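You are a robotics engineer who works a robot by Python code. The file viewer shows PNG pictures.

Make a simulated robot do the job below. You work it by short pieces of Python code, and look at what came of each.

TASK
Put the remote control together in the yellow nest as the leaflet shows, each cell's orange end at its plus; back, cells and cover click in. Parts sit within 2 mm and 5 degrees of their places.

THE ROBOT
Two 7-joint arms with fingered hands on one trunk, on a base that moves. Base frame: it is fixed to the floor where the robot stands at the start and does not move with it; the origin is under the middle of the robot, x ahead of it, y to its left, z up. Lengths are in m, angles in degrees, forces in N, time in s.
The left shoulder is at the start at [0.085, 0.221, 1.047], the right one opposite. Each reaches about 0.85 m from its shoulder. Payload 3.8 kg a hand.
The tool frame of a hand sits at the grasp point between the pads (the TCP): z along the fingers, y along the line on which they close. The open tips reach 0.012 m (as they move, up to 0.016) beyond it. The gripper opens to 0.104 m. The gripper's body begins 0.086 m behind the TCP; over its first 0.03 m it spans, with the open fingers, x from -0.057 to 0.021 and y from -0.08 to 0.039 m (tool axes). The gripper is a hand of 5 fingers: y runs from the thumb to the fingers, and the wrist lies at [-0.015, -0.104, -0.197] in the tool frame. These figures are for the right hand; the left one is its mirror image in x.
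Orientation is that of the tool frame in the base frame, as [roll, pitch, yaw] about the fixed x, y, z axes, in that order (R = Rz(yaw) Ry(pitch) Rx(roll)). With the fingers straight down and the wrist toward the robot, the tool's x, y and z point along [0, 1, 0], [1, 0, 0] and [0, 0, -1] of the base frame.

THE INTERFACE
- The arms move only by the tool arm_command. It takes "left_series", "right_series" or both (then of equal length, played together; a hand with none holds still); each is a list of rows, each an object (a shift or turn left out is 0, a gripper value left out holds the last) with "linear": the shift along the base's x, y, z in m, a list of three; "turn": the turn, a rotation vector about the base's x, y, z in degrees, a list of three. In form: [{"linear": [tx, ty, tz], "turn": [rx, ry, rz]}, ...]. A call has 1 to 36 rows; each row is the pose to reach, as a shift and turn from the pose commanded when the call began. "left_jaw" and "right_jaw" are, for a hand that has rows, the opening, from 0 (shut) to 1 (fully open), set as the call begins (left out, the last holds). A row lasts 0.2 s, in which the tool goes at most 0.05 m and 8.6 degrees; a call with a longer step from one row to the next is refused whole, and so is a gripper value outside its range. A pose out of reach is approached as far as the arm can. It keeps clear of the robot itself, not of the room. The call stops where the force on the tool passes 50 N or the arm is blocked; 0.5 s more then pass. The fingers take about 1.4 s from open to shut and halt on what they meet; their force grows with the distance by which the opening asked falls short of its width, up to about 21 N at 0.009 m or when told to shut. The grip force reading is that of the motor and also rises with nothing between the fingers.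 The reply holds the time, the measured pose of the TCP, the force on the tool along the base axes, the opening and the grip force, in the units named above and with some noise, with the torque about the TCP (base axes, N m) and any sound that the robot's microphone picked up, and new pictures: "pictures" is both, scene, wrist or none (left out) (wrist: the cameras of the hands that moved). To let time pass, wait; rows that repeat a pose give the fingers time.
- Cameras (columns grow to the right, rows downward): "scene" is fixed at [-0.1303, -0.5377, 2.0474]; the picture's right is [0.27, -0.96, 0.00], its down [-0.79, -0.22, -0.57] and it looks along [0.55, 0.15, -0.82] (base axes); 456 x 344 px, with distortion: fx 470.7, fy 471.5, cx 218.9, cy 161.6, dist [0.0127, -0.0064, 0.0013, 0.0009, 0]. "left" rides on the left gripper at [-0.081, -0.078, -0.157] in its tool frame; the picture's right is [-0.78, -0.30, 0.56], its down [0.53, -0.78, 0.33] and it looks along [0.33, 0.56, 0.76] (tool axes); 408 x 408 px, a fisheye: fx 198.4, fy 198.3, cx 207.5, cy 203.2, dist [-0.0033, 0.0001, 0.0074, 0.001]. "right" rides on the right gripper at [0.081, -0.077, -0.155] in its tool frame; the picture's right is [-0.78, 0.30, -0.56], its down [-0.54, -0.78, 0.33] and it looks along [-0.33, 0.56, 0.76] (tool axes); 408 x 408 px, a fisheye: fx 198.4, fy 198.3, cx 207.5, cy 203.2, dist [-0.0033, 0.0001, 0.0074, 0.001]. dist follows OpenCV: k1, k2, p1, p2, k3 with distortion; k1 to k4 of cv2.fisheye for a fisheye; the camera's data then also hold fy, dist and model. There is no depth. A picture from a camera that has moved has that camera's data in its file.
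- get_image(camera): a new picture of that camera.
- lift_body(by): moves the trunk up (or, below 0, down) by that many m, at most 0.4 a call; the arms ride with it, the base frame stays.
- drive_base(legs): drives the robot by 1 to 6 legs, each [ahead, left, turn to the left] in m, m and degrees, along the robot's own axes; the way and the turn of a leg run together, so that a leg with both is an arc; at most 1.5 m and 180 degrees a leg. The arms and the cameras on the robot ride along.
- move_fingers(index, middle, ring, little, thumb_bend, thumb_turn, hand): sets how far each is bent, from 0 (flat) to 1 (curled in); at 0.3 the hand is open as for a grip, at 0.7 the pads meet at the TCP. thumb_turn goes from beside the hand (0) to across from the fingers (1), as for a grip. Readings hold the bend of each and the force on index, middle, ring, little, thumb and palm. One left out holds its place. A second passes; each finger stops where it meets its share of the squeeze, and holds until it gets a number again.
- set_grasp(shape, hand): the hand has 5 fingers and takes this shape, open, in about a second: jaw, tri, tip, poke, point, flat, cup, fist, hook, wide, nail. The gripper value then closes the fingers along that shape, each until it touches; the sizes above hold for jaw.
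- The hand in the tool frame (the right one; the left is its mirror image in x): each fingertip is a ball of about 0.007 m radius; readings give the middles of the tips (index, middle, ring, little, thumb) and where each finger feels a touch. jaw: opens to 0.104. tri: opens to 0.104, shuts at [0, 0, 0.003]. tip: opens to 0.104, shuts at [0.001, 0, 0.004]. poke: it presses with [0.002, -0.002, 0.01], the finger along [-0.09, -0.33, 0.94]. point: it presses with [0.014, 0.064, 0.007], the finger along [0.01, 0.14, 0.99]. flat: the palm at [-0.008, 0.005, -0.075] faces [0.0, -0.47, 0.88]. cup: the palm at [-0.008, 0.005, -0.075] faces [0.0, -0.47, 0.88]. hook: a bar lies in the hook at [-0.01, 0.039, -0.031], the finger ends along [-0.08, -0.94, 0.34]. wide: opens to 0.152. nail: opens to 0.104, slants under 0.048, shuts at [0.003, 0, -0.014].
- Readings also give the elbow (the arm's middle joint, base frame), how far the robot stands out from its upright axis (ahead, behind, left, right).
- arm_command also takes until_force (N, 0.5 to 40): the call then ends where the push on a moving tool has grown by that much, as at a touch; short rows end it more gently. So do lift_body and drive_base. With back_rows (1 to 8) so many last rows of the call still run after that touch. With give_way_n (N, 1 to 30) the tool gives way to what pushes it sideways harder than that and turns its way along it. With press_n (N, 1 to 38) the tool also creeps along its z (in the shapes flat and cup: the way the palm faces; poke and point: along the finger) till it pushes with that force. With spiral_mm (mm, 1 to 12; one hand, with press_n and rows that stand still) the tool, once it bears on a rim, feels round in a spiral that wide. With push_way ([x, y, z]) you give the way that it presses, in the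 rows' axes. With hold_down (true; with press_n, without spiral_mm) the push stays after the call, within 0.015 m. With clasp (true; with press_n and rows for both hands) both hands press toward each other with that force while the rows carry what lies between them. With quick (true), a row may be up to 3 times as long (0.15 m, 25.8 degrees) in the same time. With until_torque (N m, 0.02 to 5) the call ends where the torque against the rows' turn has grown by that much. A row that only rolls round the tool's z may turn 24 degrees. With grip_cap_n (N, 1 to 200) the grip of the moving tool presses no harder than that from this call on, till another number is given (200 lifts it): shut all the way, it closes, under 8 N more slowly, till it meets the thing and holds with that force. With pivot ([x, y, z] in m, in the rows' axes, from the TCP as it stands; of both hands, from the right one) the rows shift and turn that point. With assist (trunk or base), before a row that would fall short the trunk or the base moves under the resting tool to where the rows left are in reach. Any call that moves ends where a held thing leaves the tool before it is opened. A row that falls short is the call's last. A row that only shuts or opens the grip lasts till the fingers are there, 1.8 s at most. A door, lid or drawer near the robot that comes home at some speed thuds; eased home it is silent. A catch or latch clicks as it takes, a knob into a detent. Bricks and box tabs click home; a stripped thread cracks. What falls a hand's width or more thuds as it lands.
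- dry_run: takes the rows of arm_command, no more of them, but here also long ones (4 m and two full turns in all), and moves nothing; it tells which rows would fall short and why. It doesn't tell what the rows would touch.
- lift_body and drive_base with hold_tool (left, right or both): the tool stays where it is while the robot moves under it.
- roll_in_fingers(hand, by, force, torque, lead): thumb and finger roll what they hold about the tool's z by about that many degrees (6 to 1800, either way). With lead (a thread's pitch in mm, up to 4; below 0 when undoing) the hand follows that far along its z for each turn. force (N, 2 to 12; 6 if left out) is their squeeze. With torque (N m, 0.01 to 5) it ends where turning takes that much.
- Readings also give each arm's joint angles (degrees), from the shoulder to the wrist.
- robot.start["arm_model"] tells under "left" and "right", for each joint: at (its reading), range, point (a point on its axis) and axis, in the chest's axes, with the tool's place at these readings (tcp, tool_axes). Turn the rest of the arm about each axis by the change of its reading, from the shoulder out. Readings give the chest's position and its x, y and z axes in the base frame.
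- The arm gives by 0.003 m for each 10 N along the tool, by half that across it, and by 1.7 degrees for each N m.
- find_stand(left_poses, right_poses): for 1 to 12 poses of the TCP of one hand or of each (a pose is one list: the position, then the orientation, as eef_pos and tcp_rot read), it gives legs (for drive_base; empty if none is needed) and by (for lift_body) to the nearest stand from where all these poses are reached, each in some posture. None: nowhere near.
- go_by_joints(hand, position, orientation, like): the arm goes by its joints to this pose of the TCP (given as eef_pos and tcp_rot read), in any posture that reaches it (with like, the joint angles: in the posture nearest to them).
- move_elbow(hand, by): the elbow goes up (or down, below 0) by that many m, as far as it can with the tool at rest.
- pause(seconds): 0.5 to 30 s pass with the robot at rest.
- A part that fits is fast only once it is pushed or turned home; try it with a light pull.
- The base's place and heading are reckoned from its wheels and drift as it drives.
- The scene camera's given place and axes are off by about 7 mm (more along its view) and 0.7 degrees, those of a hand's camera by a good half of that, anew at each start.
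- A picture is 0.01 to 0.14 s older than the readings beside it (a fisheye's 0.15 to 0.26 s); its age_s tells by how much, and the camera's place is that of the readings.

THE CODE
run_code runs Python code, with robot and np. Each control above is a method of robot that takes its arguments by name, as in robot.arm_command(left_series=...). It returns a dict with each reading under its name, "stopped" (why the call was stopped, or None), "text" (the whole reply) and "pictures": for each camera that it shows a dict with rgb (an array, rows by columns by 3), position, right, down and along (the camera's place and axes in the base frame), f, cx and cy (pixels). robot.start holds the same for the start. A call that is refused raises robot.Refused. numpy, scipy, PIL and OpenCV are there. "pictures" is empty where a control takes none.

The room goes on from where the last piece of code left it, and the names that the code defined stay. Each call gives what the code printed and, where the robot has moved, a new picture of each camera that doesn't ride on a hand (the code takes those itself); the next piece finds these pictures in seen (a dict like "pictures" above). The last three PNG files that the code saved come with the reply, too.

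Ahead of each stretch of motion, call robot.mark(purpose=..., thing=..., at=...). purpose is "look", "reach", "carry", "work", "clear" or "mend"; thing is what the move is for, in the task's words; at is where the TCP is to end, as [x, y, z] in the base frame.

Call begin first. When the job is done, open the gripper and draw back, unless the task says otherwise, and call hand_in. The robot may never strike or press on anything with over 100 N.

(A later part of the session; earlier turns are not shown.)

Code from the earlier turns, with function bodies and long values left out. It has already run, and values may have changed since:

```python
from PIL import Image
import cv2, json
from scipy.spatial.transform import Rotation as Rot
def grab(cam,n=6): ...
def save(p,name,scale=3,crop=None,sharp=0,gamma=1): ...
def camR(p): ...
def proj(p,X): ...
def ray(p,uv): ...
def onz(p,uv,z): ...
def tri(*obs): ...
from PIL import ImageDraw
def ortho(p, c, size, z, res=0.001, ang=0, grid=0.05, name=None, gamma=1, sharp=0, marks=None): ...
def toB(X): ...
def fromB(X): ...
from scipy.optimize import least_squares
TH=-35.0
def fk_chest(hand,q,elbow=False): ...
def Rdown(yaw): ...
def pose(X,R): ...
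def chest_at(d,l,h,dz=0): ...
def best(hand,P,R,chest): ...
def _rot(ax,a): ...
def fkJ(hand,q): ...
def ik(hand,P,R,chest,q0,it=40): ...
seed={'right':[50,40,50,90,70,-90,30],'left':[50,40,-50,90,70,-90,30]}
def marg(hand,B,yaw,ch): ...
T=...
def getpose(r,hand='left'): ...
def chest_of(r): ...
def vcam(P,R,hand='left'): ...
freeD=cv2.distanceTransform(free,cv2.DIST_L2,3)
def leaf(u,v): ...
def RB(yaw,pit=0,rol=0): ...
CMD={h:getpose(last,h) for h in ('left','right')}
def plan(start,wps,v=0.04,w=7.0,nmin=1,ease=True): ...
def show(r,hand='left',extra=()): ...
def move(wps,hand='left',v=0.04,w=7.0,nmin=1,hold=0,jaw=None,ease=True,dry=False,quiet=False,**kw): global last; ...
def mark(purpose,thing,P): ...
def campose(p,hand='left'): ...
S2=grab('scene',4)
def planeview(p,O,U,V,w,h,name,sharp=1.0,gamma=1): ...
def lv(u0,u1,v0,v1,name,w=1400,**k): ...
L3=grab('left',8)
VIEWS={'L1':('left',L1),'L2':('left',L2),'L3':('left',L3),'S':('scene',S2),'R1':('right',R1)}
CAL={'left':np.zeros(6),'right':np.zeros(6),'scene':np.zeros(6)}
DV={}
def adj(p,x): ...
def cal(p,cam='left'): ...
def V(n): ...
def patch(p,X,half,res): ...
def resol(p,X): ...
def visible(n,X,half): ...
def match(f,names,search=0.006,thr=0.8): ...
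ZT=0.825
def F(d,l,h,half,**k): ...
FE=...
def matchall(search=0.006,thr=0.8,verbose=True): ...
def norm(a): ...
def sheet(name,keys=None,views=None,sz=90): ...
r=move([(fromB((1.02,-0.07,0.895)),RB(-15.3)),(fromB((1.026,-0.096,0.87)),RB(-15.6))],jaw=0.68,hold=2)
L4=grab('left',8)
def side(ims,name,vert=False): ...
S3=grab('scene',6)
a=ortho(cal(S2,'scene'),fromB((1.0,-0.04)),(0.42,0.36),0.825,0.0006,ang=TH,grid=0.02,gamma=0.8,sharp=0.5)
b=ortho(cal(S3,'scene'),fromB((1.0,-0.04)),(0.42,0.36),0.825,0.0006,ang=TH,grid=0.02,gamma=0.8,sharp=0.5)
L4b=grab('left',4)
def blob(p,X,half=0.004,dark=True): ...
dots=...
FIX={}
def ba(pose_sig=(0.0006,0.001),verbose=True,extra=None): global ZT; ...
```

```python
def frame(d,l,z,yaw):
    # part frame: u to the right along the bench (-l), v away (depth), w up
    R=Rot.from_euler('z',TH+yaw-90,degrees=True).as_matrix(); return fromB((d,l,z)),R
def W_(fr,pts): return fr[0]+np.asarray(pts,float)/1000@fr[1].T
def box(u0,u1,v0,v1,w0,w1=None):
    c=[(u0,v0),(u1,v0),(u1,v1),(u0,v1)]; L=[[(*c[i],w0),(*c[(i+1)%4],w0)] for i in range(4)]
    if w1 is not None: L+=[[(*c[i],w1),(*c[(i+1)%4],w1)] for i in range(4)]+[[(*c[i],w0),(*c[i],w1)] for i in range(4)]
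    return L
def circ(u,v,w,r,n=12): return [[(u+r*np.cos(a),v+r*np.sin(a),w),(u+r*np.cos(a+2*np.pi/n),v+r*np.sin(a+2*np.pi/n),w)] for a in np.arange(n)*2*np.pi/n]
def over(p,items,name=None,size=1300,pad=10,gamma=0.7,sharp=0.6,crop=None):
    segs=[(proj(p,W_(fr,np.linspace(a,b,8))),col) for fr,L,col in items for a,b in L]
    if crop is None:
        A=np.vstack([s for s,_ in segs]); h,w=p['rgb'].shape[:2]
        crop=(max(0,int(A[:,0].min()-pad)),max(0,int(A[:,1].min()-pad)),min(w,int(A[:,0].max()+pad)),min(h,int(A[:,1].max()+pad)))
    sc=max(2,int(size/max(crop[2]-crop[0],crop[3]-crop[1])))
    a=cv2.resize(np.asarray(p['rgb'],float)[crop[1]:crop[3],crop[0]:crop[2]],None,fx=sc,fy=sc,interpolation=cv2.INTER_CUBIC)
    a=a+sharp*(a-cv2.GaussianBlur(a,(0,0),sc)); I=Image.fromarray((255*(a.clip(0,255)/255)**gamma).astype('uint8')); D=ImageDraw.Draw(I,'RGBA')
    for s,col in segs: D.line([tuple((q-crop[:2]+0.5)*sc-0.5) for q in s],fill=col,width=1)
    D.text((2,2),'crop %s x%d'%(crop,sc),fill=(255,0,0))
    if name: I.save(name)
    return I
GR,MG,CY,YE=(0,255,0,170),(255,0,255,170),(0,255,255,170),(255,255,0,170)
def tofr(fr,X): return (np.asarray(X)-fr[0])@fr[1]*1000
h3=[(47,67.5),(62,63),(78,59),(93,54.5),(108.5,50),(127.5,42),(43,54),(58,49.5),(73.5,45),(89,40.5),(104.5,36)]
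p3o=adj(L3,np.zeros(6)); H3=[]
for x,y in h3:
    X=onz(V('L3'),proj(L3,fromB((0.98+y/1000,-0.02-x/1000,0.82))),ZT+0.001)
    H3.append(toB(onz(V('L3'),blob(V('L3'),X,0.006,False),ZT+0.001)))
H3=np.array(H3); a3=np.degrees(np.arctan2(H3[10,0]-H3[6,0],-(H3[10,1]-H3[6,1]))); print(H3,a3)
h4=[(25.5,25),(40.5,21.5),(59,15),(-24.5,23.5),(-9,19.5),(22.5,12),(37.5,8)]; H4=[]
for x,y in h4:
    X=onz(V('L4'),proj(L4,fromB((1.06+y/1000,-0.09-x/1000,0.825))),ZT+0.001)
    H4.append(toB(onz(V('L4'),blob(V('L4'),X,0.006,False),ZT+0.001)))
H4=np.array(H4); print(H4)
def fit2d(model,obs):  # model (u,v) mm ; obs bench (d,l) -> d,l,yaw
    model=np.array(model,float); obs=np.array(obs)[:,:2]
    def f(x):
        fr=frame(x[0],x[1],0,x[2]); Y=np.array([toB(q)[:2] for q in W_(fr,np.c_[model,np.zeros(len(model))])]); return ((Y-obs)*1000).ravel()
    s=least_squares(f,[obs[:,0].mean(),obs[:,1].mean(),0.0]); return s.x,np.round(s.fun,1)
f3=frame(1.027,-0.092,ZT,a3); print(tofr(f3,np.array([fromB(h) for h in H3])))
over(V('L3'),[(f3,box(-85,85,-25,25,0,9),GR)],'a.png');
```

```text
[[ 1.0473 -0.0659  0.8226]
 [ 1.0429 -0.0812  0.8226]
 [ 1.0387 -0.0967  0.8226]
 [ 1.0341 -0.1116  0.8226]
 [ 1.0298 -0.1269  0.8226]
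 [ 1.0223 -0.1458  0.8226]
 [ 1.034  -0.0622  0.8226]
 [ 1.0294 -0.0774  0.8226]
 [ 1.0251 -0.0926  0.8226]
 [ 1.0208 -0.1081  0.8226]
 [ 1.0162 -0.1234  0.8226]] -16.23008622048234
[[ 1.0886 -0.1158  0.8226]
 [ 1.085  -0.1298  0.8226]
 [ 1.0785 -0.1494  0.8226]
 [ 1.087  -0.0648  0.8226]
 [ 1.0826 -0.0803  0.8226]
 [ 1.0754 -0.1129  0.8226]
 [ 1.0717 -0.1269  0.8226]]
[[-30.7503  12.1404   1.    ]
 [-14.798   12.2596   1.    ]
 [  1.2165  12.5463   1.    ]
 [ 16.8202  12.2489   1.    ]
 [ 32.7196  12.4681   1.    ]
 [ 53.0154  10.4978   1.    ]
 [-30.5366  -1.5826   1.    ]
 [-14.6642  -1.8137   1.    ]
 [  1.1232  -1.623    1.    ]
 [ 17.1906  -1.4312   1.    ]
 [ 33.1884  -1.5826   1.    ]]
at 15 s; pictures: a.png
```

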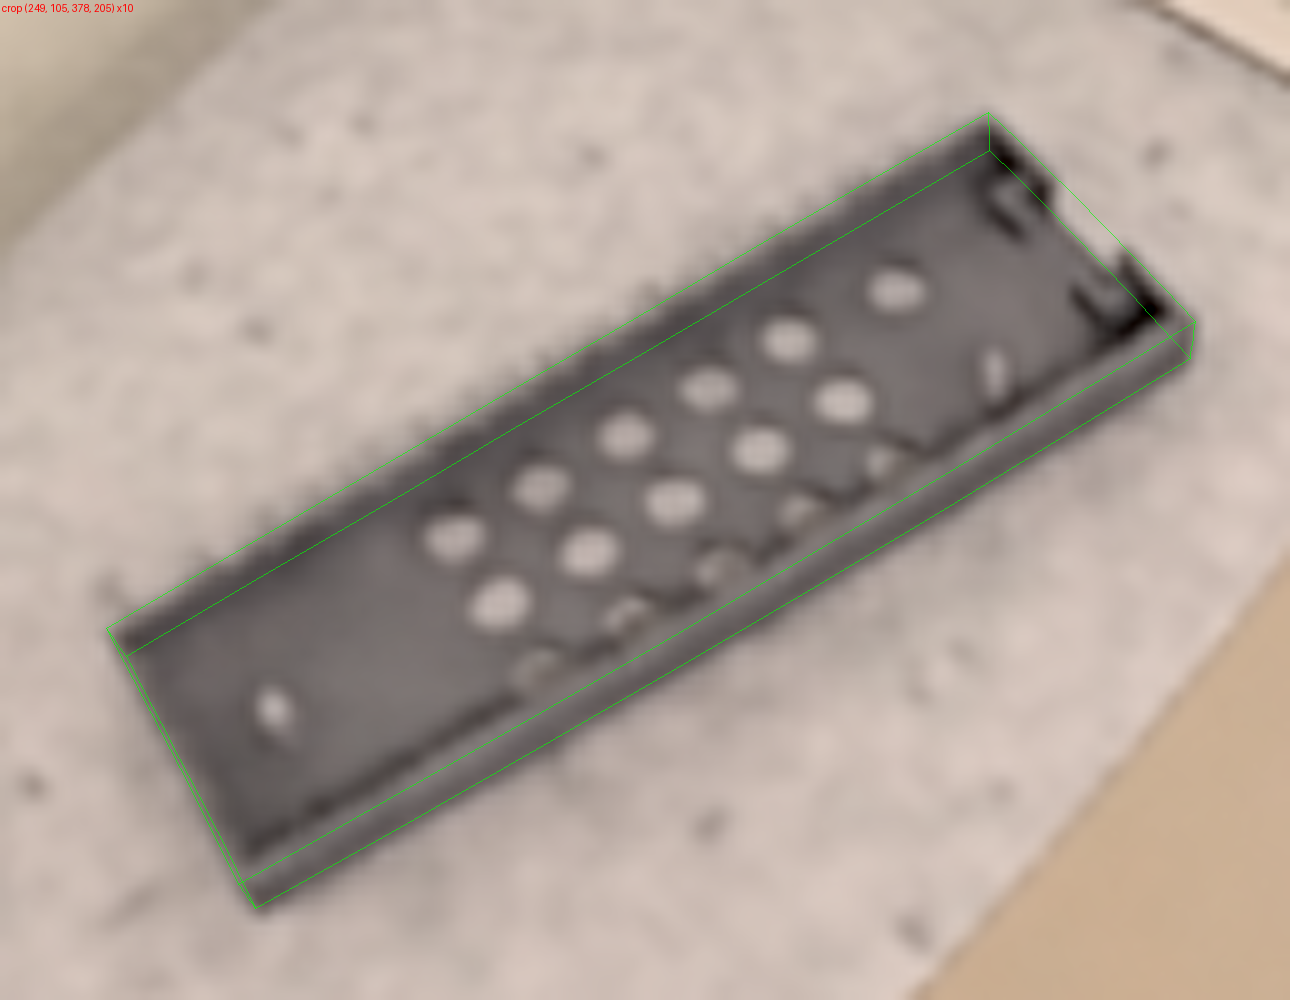

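```python
x,e=fit2d([(17,14),(33,14),(53,12),(-31,0),(-15,0),(17,0),(33,0)],H4); print(x,e)
f4=frame(x[0],x[1],ZT,x[2])
over(V('L4'),[(f4,box(-85,85,-25,25,0,10),GR)],'a.png');
a=ortho(V('L4'),fromB((1.12,-0.12)),(0.3,0.12),ZT,0.0003,ang=TH,grid=0.01,gamma=0.8)
b=ortho(V('L3'),fromB((1.12,0.0)),(0.3,0.12),ZT,0.0003,ang=TH,grid=0.01,gamma=0.8)
side([a,b],'b.png',True)
move([(fromB((x[0],x[1]-0.003,0.85)),RB(x[2]))],dry=True)
```

```text
[  1.0794  -0.0952 -13.7773] [ 0.3  0.8  0.1 -0.8 -0.1 -0.1 -0.3 -0.3  0.3 -0.4 -0.1  1.2 -0.2 -0.4]
2 left hand would fall short: row 2 (row 2: the arm is stretched; short by 0.012 m and 0.0 degrees; the last pose is in reach with the trunk moved by -0.05 m; with assist the robot looks for a place from which the rows are in reach)
left fingertips at the last pose, as now bent (base frame): [[0.852, -0.738, 0.845], [0.865, -0.727, 0.845], [0.877, -0.717, 0.848], [0.889, -0.707, 0.861], [0.8, -0.67, 0.846]]
at 15 s; pictures: scene, a.png, b.png
```

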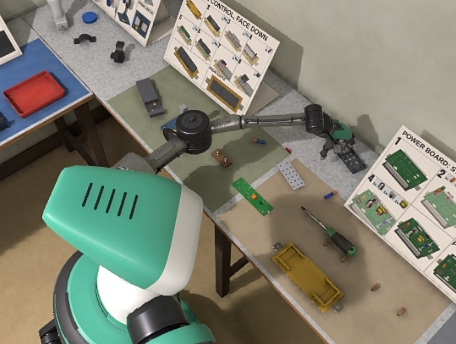

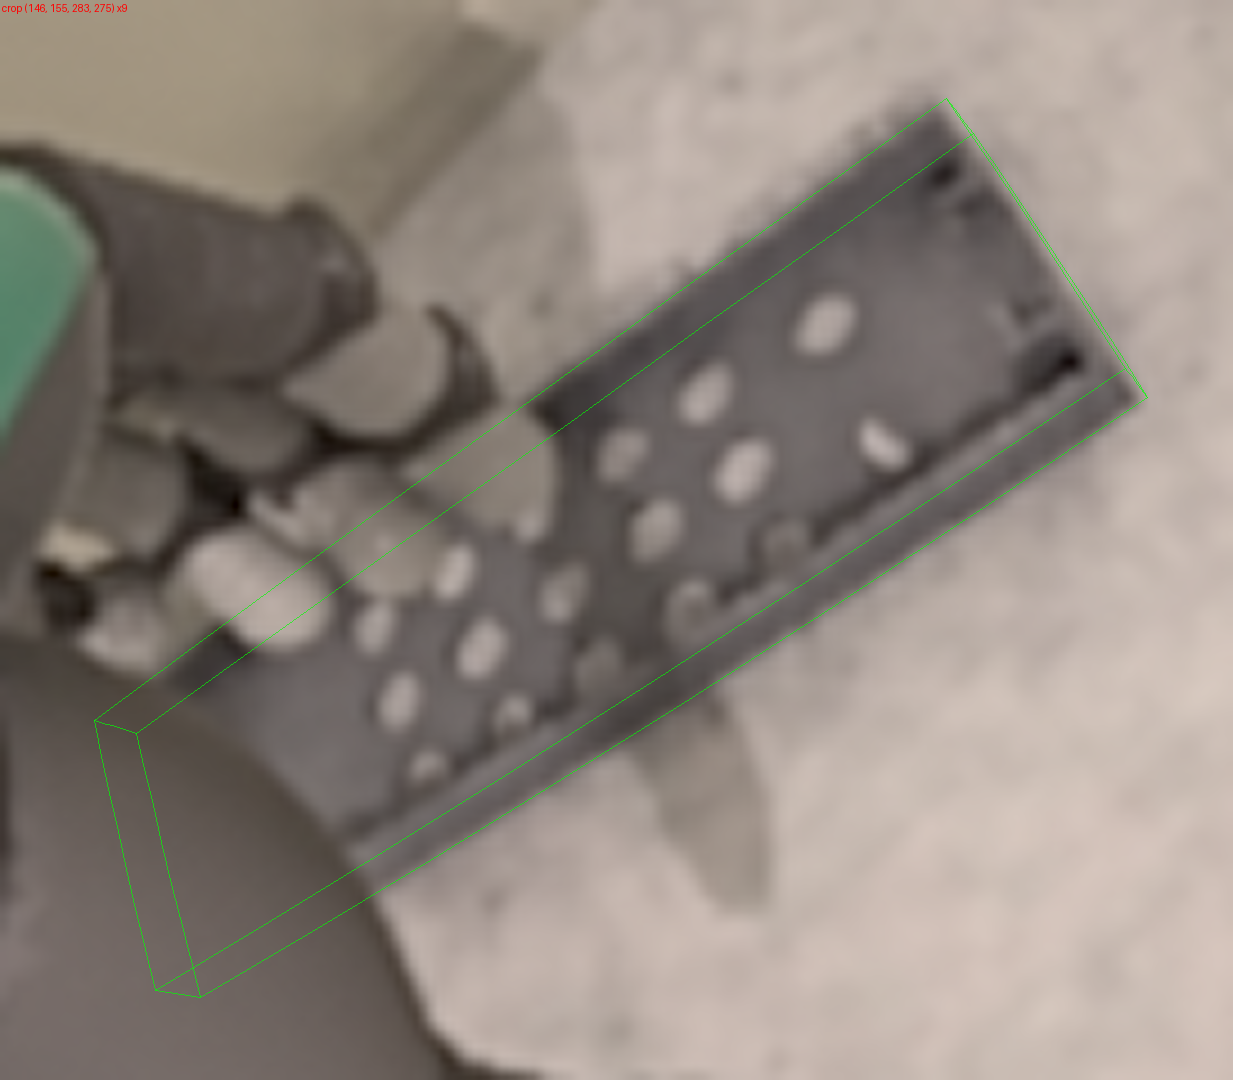

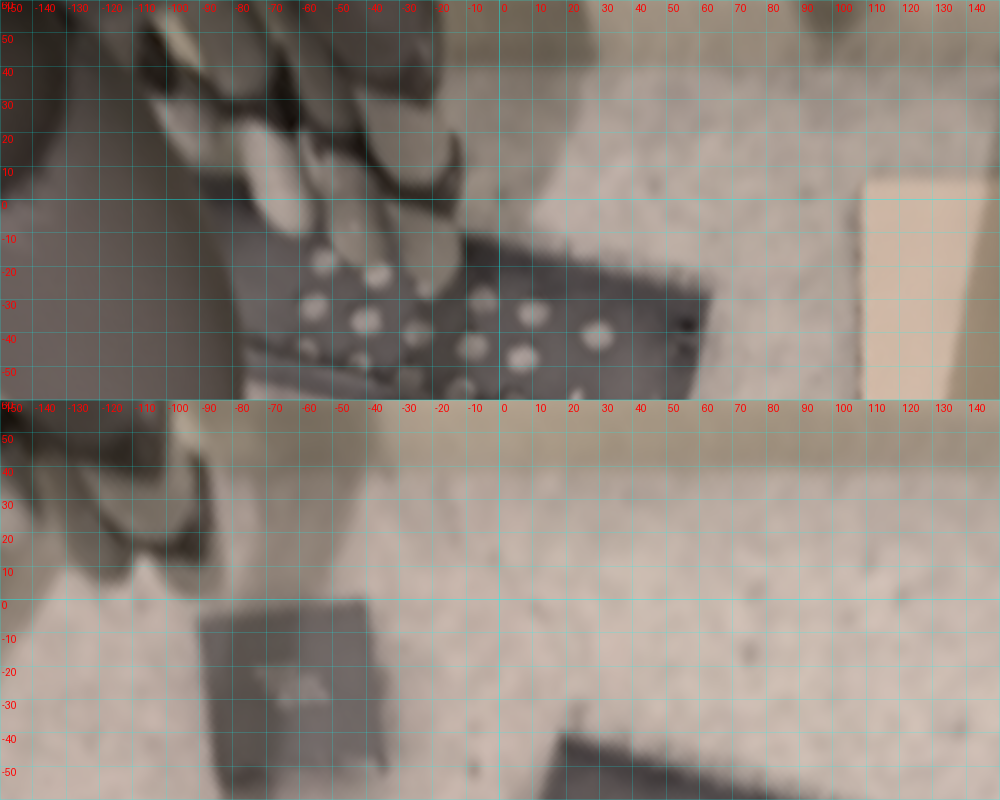

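```python
SH=(x[0],x[1],x[2])
mark('reach','front shell',fromB((SH[0],SH[1]-0.004,0.834)))
r=robot.lift_body(by=-0.05,hold_tool='left'); last=r; show(r,extra=('chest','trunk'))
print(toB(CMD['left'][0]))
move([(fromB((SH[0],SH[1]-0.004,0.86)),RB(SH[2])),(fromB((SH[0],SH[1]-0.004,0.832)),RB(SH[2]))],dry=True)
q,e,m=ik('left',fromB((SH[0],SH[1]-0.004,0.832)),RB(SH[2]),chest_of(r),r['left_joint angles']); print(q,e,m)
for t in T[:7]:
    q,e,m=ik('left',fromB(t[1]),RB(t[2]),chest_of(r),seed['left']); print(t,q.round(),round(e,1),m)
```

```text
t 16.4 left B [ 1.0279 -0.0985  0.8699] rol/pit/yaw [ -0.2   0.1 -15.1] F [0.2, 0.4, -0.6] w 0.0722 gf 0.0 ff [0.0, 0.0, 0.1, 0.1, 0.0, 0.0] q [113.2, 31.3, -80.8, 60.8, 68.5, -68.5, 31.6] elb [0.6812 0.1507 1.0055] stopped: None
   >> trunk travel left (down, up): [-0.087, 0.369]
   >> chest position: [0.1844, -0.2569, 1.0007]
   >> chest axes: [[0.599, -0.7237, -0.3426], [0.7704, 0.6376, 0.0], [0.2184, -0.264, 0.9395]]
[ 1.026 -0.096  0.87 ]
4 every row is in reach
left fingertips at the last pose, as now bent (base frame): [[0.851, -0.739, 0.826], [0.864, -0.727, 0.826], [0.876, -0.717, 0.83], [0.888, -0.708, 0.843], [0.799, -0.671, 0.827]]
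[111.5187  17.9004 -81.9478  33.5726  71.9843 -60.6306  19.5461] 1.0400936735517192e-12 31.57262257770816
('left', (0.693, -0.292, 0.84), 0) [124.   9. -93. 105.  68. -98. 109.] 0.0 16.608813684602595
('left', (0.693, -0.292, 0.93), 0) [140.   9. -93. 100.  83. -96. 103.] 0.0 18.880044045943293
('left', (0.693, -0.235, 0.85), 0) [126.  20. -93. 116.  70. -99. 109.] 0.0 16.04100036747485
('left', (0.693, -0.37, 0.84), -90) [109.  13. -80.  89.  88. -62.   1.] 0.0 36.254075220250556
('left', (0.693, -0.292, 0.85), -180) [ 115.   -0.  -86.   56.  128. -106. -102.] 0.0 9.280747891997706
('left', (0.729, 0.51, 0.83), -17) [101. 120. -80.  79. 121. -66. -48.] 0.0 27.00852737620494
('left', (0.729, 0.51, 0.93), -17) [ 97. 117. -61.  73. 116. -80. -42.] 0.0 30.44547813416311
at 16 s; pictures: scene
```

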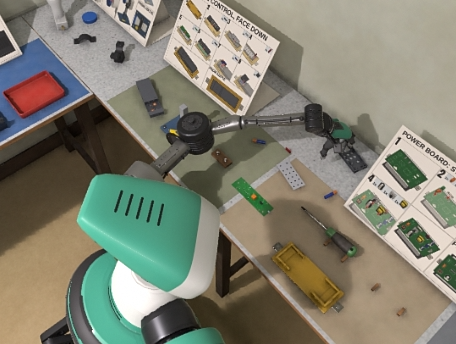

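```python
def rebase(hand='left'):
    p=robot.get_image(camera=hand)['pictures'][hand]; CMD[hand]=campose(p,hand); return toB(CMD[hand][0])
print(rebase())
g=(SH[0],SH[1]-0.004)
r=move([(fromB((1.06,g[1],0.865)),RB(-14.3)),(fromB((g[0]-0.002,g[1],0.854)),RB(SH[2]))],jaw=0.59,v=0.025)
L5=grab('left',3)
print(toB(campose(L5)[0]),r['left_fingertips'])
over(cal(L5),[(f4,box(-85,85,-25,25,0,10),GR)],'a.png',pad=30);
```

```text
[ 1.0276 -0.0983  0.8708]
t 17.8 left B [ 1.0767 -0.0985  0.8509] rol/pit/yaw [ -0.3  -0.1 -14. ] F [0.5, -0.8, 0.6] w 0.0616 gf 0.0 ff [0.0, 0.0, 0.0, 0.0, 0.1, 0.0] q [112.4, 18.1, -78.7, 33.9, 70.4, -63.2, 18.6] elb [0.6835 0.081  1.0066] stopped: None
   >> left joints allow a turn about the tool's z of: [20.0, -30.0]
[ 1.0767 -0.099   0.8519] [[-0.0056, 0.0377, 0.0041], [0.0114, 0.0373, 0.0039], [0.0271, 0.0382, 0.0002], [0.0421, 0.0408, -0.0119], [0.0002, -0.0379, 0.0031]]
at 18 s; pictures: scene, a.png
```

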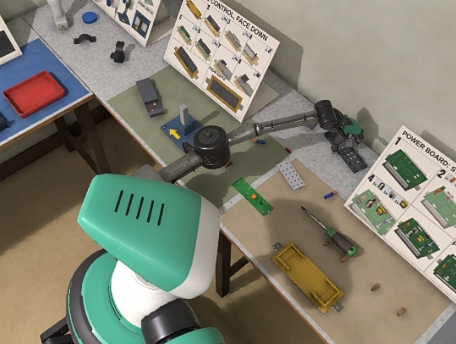

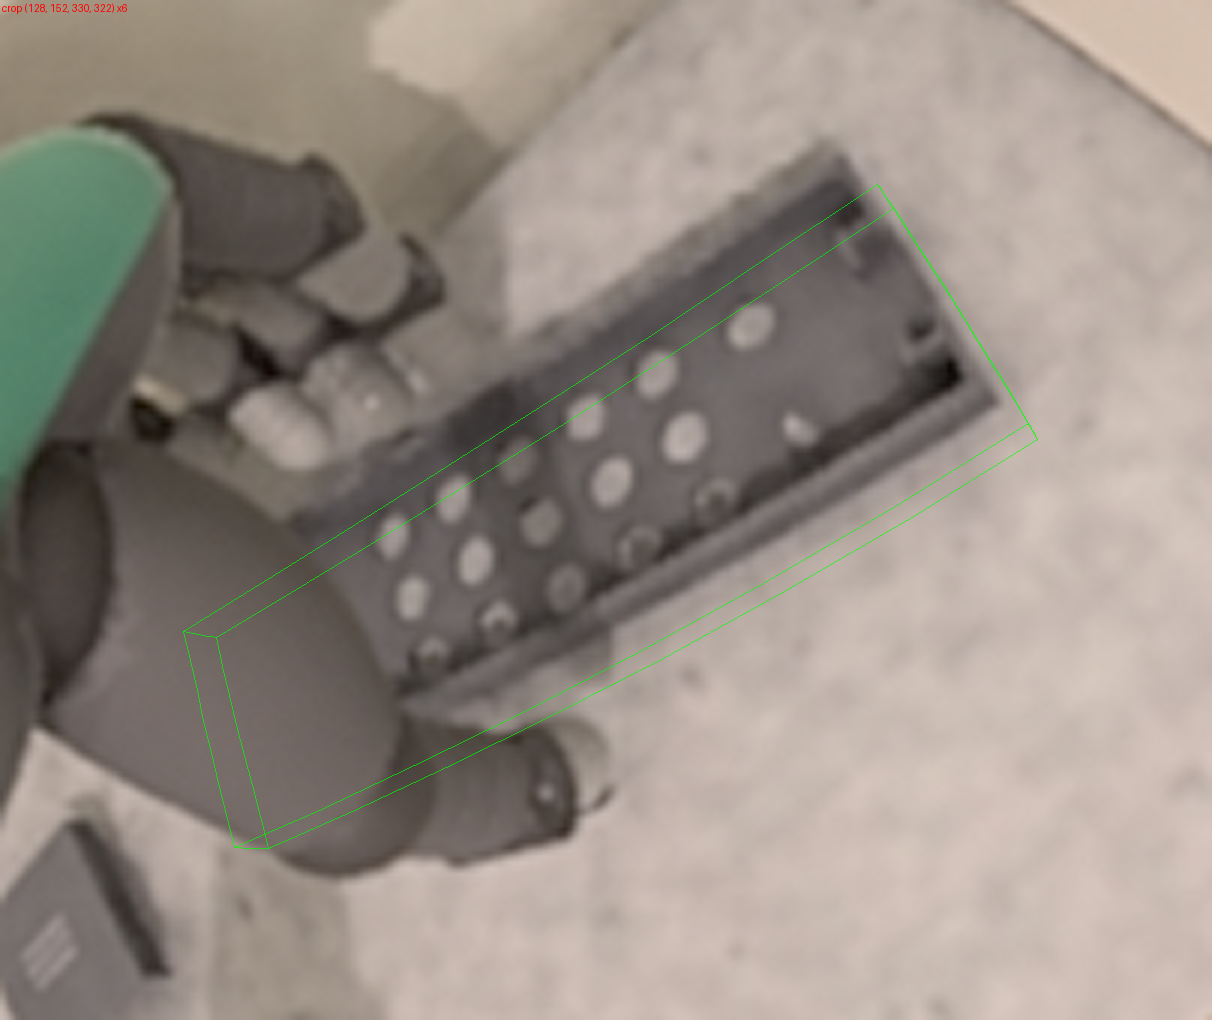

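```python
L5=grab('left',6); print(toB(campose(L5)[0]),L5['age_s'])
a=ortho(cal(L5),fromB((1.05,-0.06)),(0.36,0.22),ZT,0.0003,ang=TH,grid=0.01,gamma=0.8)
b=ortho(V('L4'),fromB((1.05,-0.06)),(0.36,0.22),ZT,0.0003,ang=TH,grid=0.01,gamma=0.8)
side([a,b],'b.png',True)
```

```text
[ 1.0767 -0.099   0.8519] 0.187
at 18 s; pictures: b.png
```

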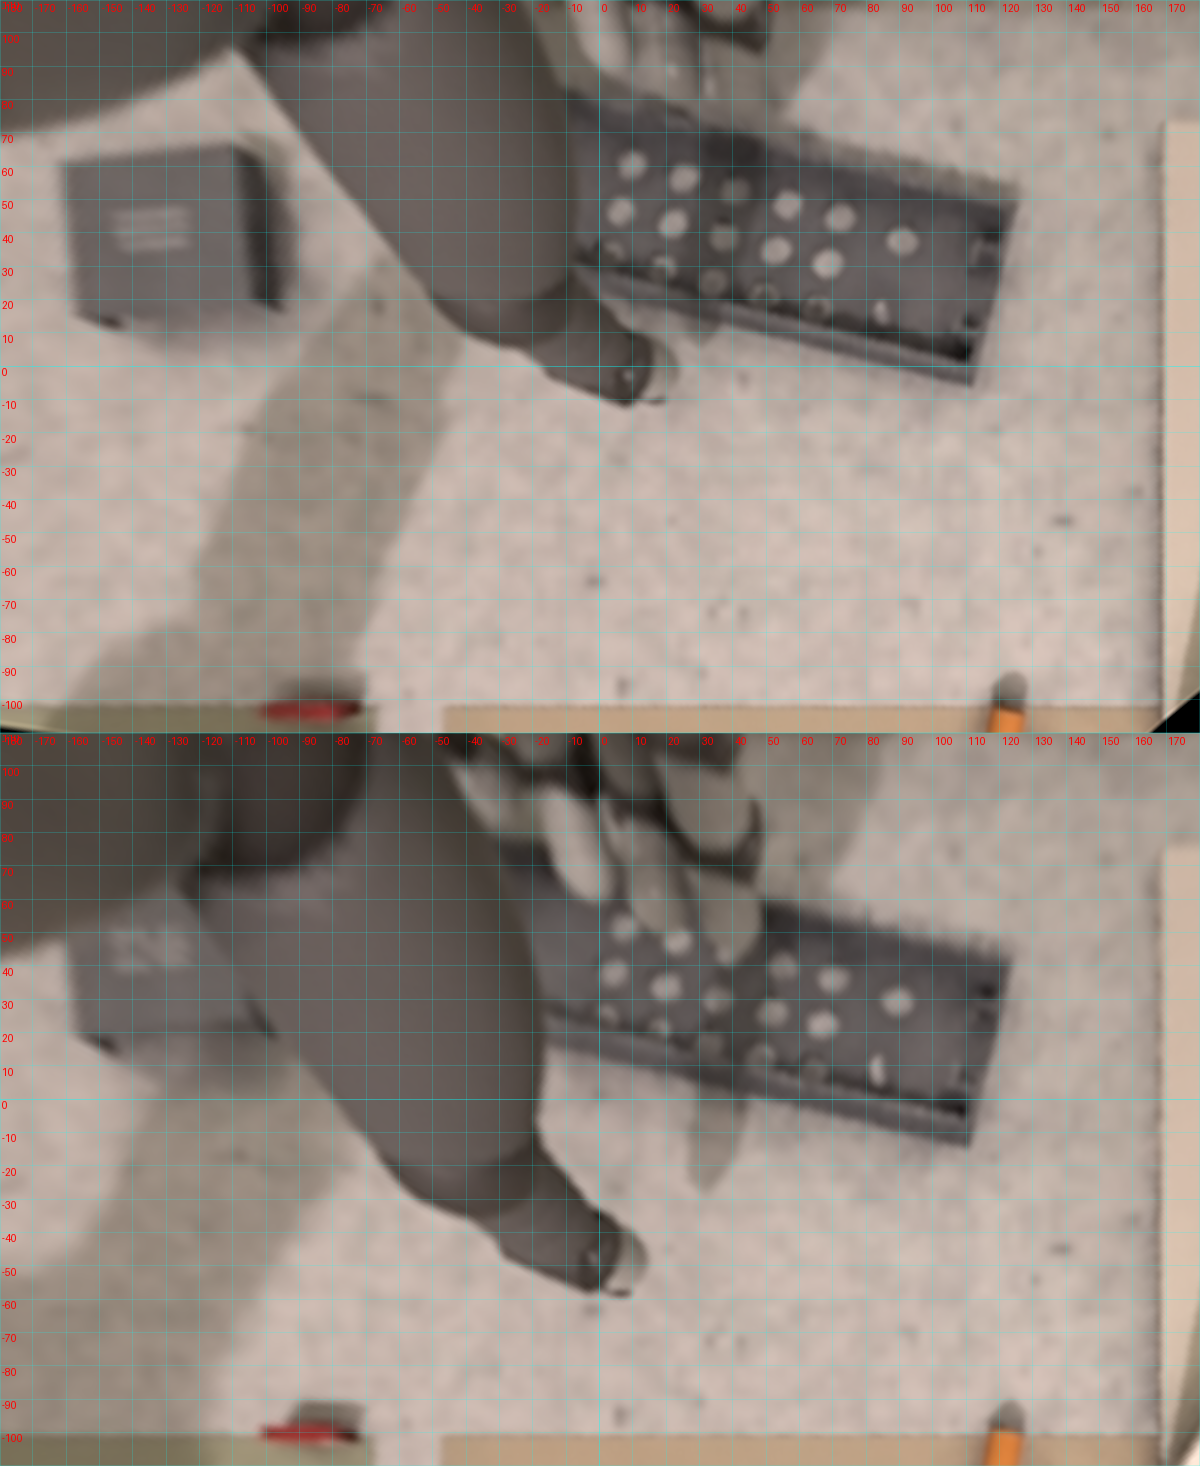

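```python
HOLES=[(u,v) for v in (14,0) for u in (-31,-15,1,17,33)]+[(53,12)]
def shellfit(p,x0,z,holes=HOLES,dark=False,it=2):
    x=x0
    for _ in range(it):
        fr=frame(x[0],x[1],z,x[2]); H=[toB(onz(p,blob(p,W_(fr,(u,v,0)),0.0058,dark),z)) for u,v in holes]
        x,e=fit2d(holes,H)
    return x,e
x,e=shellfit(cal(L5),(1.088,-0.097,-14),ZT+0.001); print(x,e)
SH=x; f5=frame(x[0],x[1],ZT,x[2])
g=toB(W_(f5,(11,-1.5,0))); print(g)
rebase()
r=move([(fromB((g[0],g[1],0.848)),RB(SH[2])),(fromB((g[0],g[1],0.842)),RB(SH[2])),(fromB((g[0],g[1],0.826)),RB(SH[2]))],v=0.005,ease=False,until_force=3)
L6=grab('left',4); print(toB(campose(L6)[0]),r['left_fingertips'])
over(cal(L6),[(f5,box(-85,85,-25,25,0,10),GR)],'a.png',pad=30);
```

```text
[  1.0883  -0.0966 -14.421 ] [ 0.   0.3 -0.1  0.   0.2 -0.6  0.1  0.2  0.1  0.   0.   0.3 -0.1  0.2 -0.  -0.  -0.1  0.4 -0.1 -0.3 -0.1 -0.5]
[ 1.0841 -0.1069  0.8216]
t 19.8 left B [ 1.0866 -0.1069  0.8328] rol/pit/yaw [  0.   -0.  -14.2] F [-0.1, -0.9, 1.0] w 0.0618 gf 0.1 ff [0.0, 0.1, 0.0, 0.1, 0.1, 0.1] q [111.3, 12.3, -77.6, 24.1, 70.2, -60.2, 14.4] elb [0.6826 0.0529 1.0001] stopped: stopped in row 7 (left hand): the force on the tool changed by as much as was asked; the commanded pose now lies on the row's line, as far along as the tool got
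   >> left joints allow a turn about the tool's z of: [10.0, -20.0]
   >> stopped in row 7 (left hand): the force on the tool changed by as much as was asked; the commanded pose now lies on the row's line, as far along as the tool got
[ 1.0857 -0.1066  0.8323] [[-0.0056, 0.0377, 0.0041], [0.0116, 0.038, 0.004], [0.0271, 0.0382, 0.0002], [0.0421, 0.0408, -0.0119], [0.0002, -0.0379, 0.0031]]
at 20 s; pictures: scene, a.png
```

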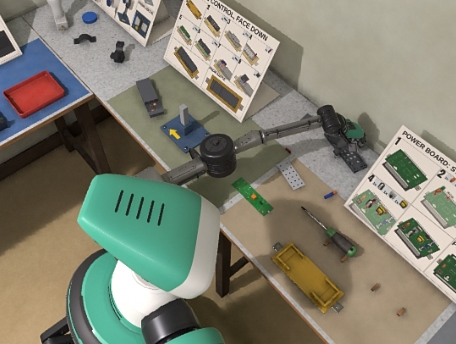

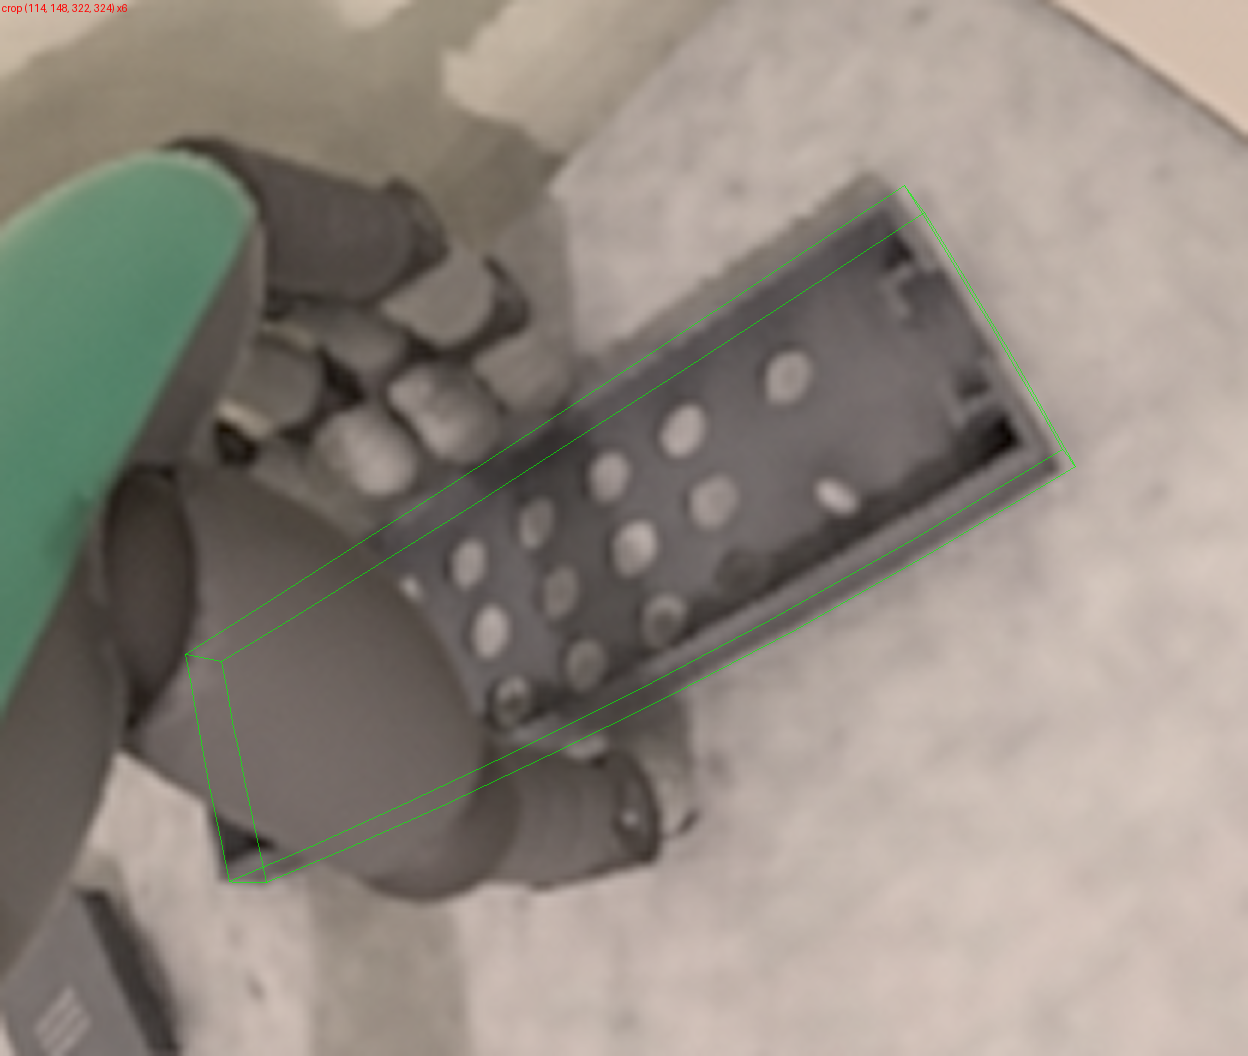

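```python
rebase(); P,R=CMD['left']
r=move([(P+[0,0,0.0008],R)],jaw=0,grip_cap_n=9,hold=3); print(r['left_fingertips'])
mark('carry','front shell',fromB((0.688,-0.31,0.84)))
P,R=CMD['left']
r=move([(P+fromB((-0.002,0,0.015)),R),(P+fromB((-0.03,0,0.05)),R)],v=0.02,hold=1); print(r['left_fingertips'])
L7=grab('left',6); save(L7,'a.png',3,sharp=0.5,gamma=0.8)
```

```text
t 22.3 left B [ 1.0865 -0.1051  0.8332] rol/pit/yaw [  0.   -0.  -14.2] F [-0.7, -0.5, -0.3] w 0.0437 gf 9.3 ff [4.7, 2.5, 1.8, 0.1, 9.2, 0.0] q [111.3, 12.6, -77.6, 24.5, 70.1, -60.2, 14.6] elb [0.6848 0.0586 1.0002] stopped: None
   >> left_touch: [[-0.0063, 0.0236, 0.0036], [0.0113, 0.023, 0.0045], [0.0281, 0.0232, 0.0008], -, [-0.0005, -0.0272, 0.0035]]
   >> left joints allow a turn about the tool's z of: [10.0, -20.0]
[[-0.0055, 0.0278, 0.003], [0.0106, 0.0282, 0.0036], [0.0278, 0.0283, -0.0001], [0.0427, 0.025, -0.0121], [-0.0013, -0.0322, 0.0031]]
t 23.6 left B [ 1.056 -0.108  0.883] rol/pit/yaw [  0.1   0.2 -14.1] F [-0.1, 0.4, -0.4] w 0.0437 gf 8.8 ff [4.8, 2.6, 1.7, 0.1, 9.2, 0.0] q [114.0, 22.6, -77.5, 45.6, 67.3, -68.5, 25.1] elb [0.6864 0.1073 1.012 ] stopped: None
   >> left_touch: [[-0.0064, 0.0236, 0.0041], [0.0114, 0.0228, 0.0048], [0.0275, 0.023, 0.0009], -, [0.0005, -0.0266, 0.0034]]
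   >> left joints allow a turn about the tool's z of: [30.0, -40.0]
[[-0.0055, 0.0278, 0.003], [0.0106, 0.0282, 0.0036], [0.0278, 0.0283, -0.0001], [0.0428, 0.0245, -0.0124], [-0.0013, -0.0322, 0.0031]]
at 24 s; pictures: scene, a.png
```

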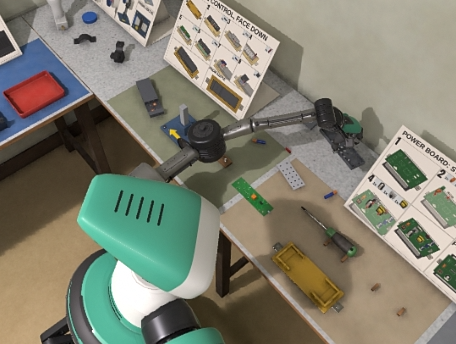

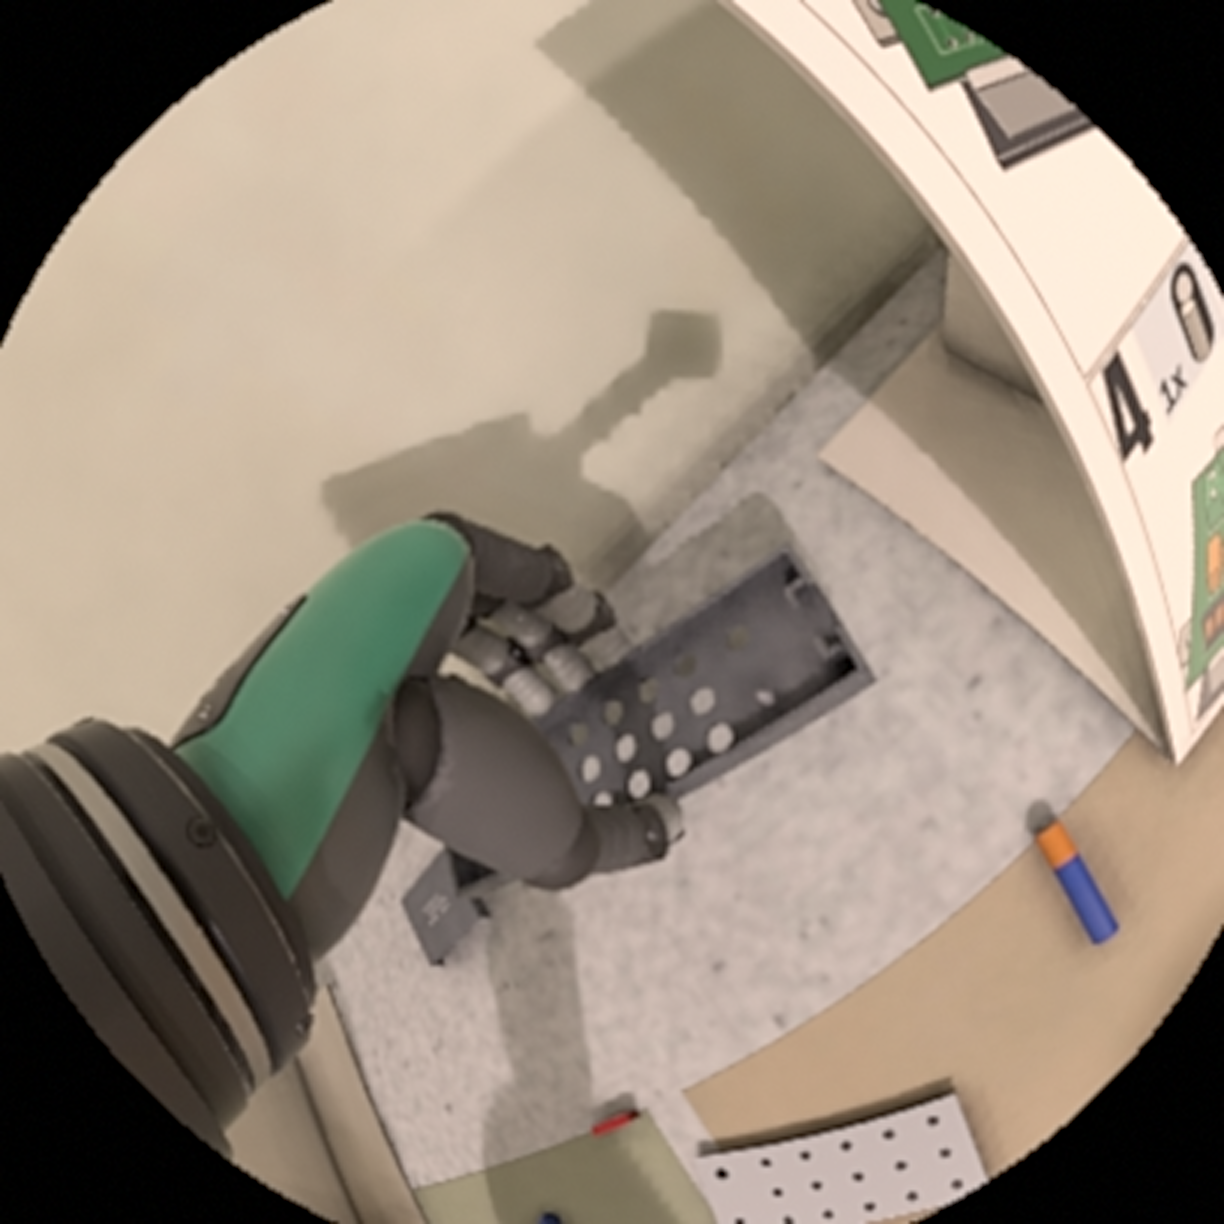

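```python
for B in [(0.76,-0.22,0.90),(0.75,-0.24,0.89),(0.77,-0.24,0.89)]:
    p=vcam(fromB(B),RB(0)); print(B,[(np.round(uv).tolist(),int(freeD[int(np.clip(uv[1],0,407)),int(np.clip(uv[0],0,407))])) for uv in proj(p,np.array([fromB((d,l,0.83)) for d in (0.648,0.727) for l in (-0.205,-0.405)]))])
ws=[(fromB((0.93,-0.115,0.915)),RB(-10)),(fromB((0.83,-0.18,0.915)),RB(-4)),(fromB((0.75,-0.245,0.89)),RB(0))]
move(ws,dry=True)
```

```text
(0.76, -0.22, 0.9) [([261.0, 337.0], 34), ([418.0, 248.0], 0), ([239.0, 278.0], 15), ([380.0, 190.0], 25)]
(0.75, -0.24, 0.89) [([240.0, 336.0], 24), ([404.0, 250.0], 3), ([219.0, 277.0], 7), ([364.0, 189.0], 41)]
(0.77, -0.24, 0.89) [([246.0, 351.0], 41), ([413.0, 267.0], 0), ([224.0, 291.0], 0), ([375.0, 203.0], 31)]
11 every row is in reach
left fingertips at the last pose, as now bent (base frame): [[0.493, -0.652, 0.886], [0.502, -0.638, 0.886], [0.512, -0.624, 0.89], [0.518, -0.609, 0.902], [0.446, -0.613, 0.887]]
at 24 s; pictures: scene
```

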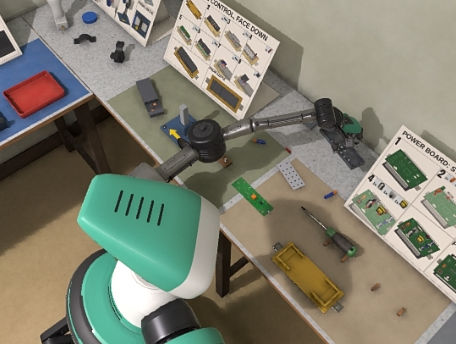

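```python
ws=[(fromB((0.93,-0.115,0.915)),RB(-10)),(fromB((0.83,-0.19,0.915)),RB(-4)),(fromB((0.755,-0.26,0.89)),RB(0))]
r=move(ws,hold=2)
L8=grab('left',8); VIEWS['L8']=('left',L8); save(L8,'a.png',3,sharp=0.5,gamma=0.8)
print(toB(campose(L8)[0]))
ortho(cal(L8),fromB((0.688,-0.305)),(0.28,0.14),ZT+0.008,0.0002,ang=TH,grid=0.01,gamma=0.7,sharp=0.5,name='b.png');
```

```text
t 26.3 left B [ 0.7534 -0.2596  0.8903] rol/pit/yaw [ 0.1 -0.2 -0.1] F [-0.1, -0.4, 0.6] w 0.0436 gf 9.4 ff [4.6, 2.6, 1.7, 0.1, 9.1, 0.0] q [118.5, 16.8, -81.8, 101.1, 62.8, -103.7, 93.4] elb [0.683  0.0777 1.0319] stopped: None
   >> left_touch: [[-0.0072, 0.0228, 0.0033], [0.0116, 0.0229, 0.0031], [0.0272, 0.0224, 0.0008], -, [-0.0001, -0.0266, 0.0025]]
   >> left joints allow a turn about the tool's z of: [180.0, -100.0]
[ 0.7533 -0.2595  0.8925]
at 26 s; pictures: scene, a.png, b.png
```

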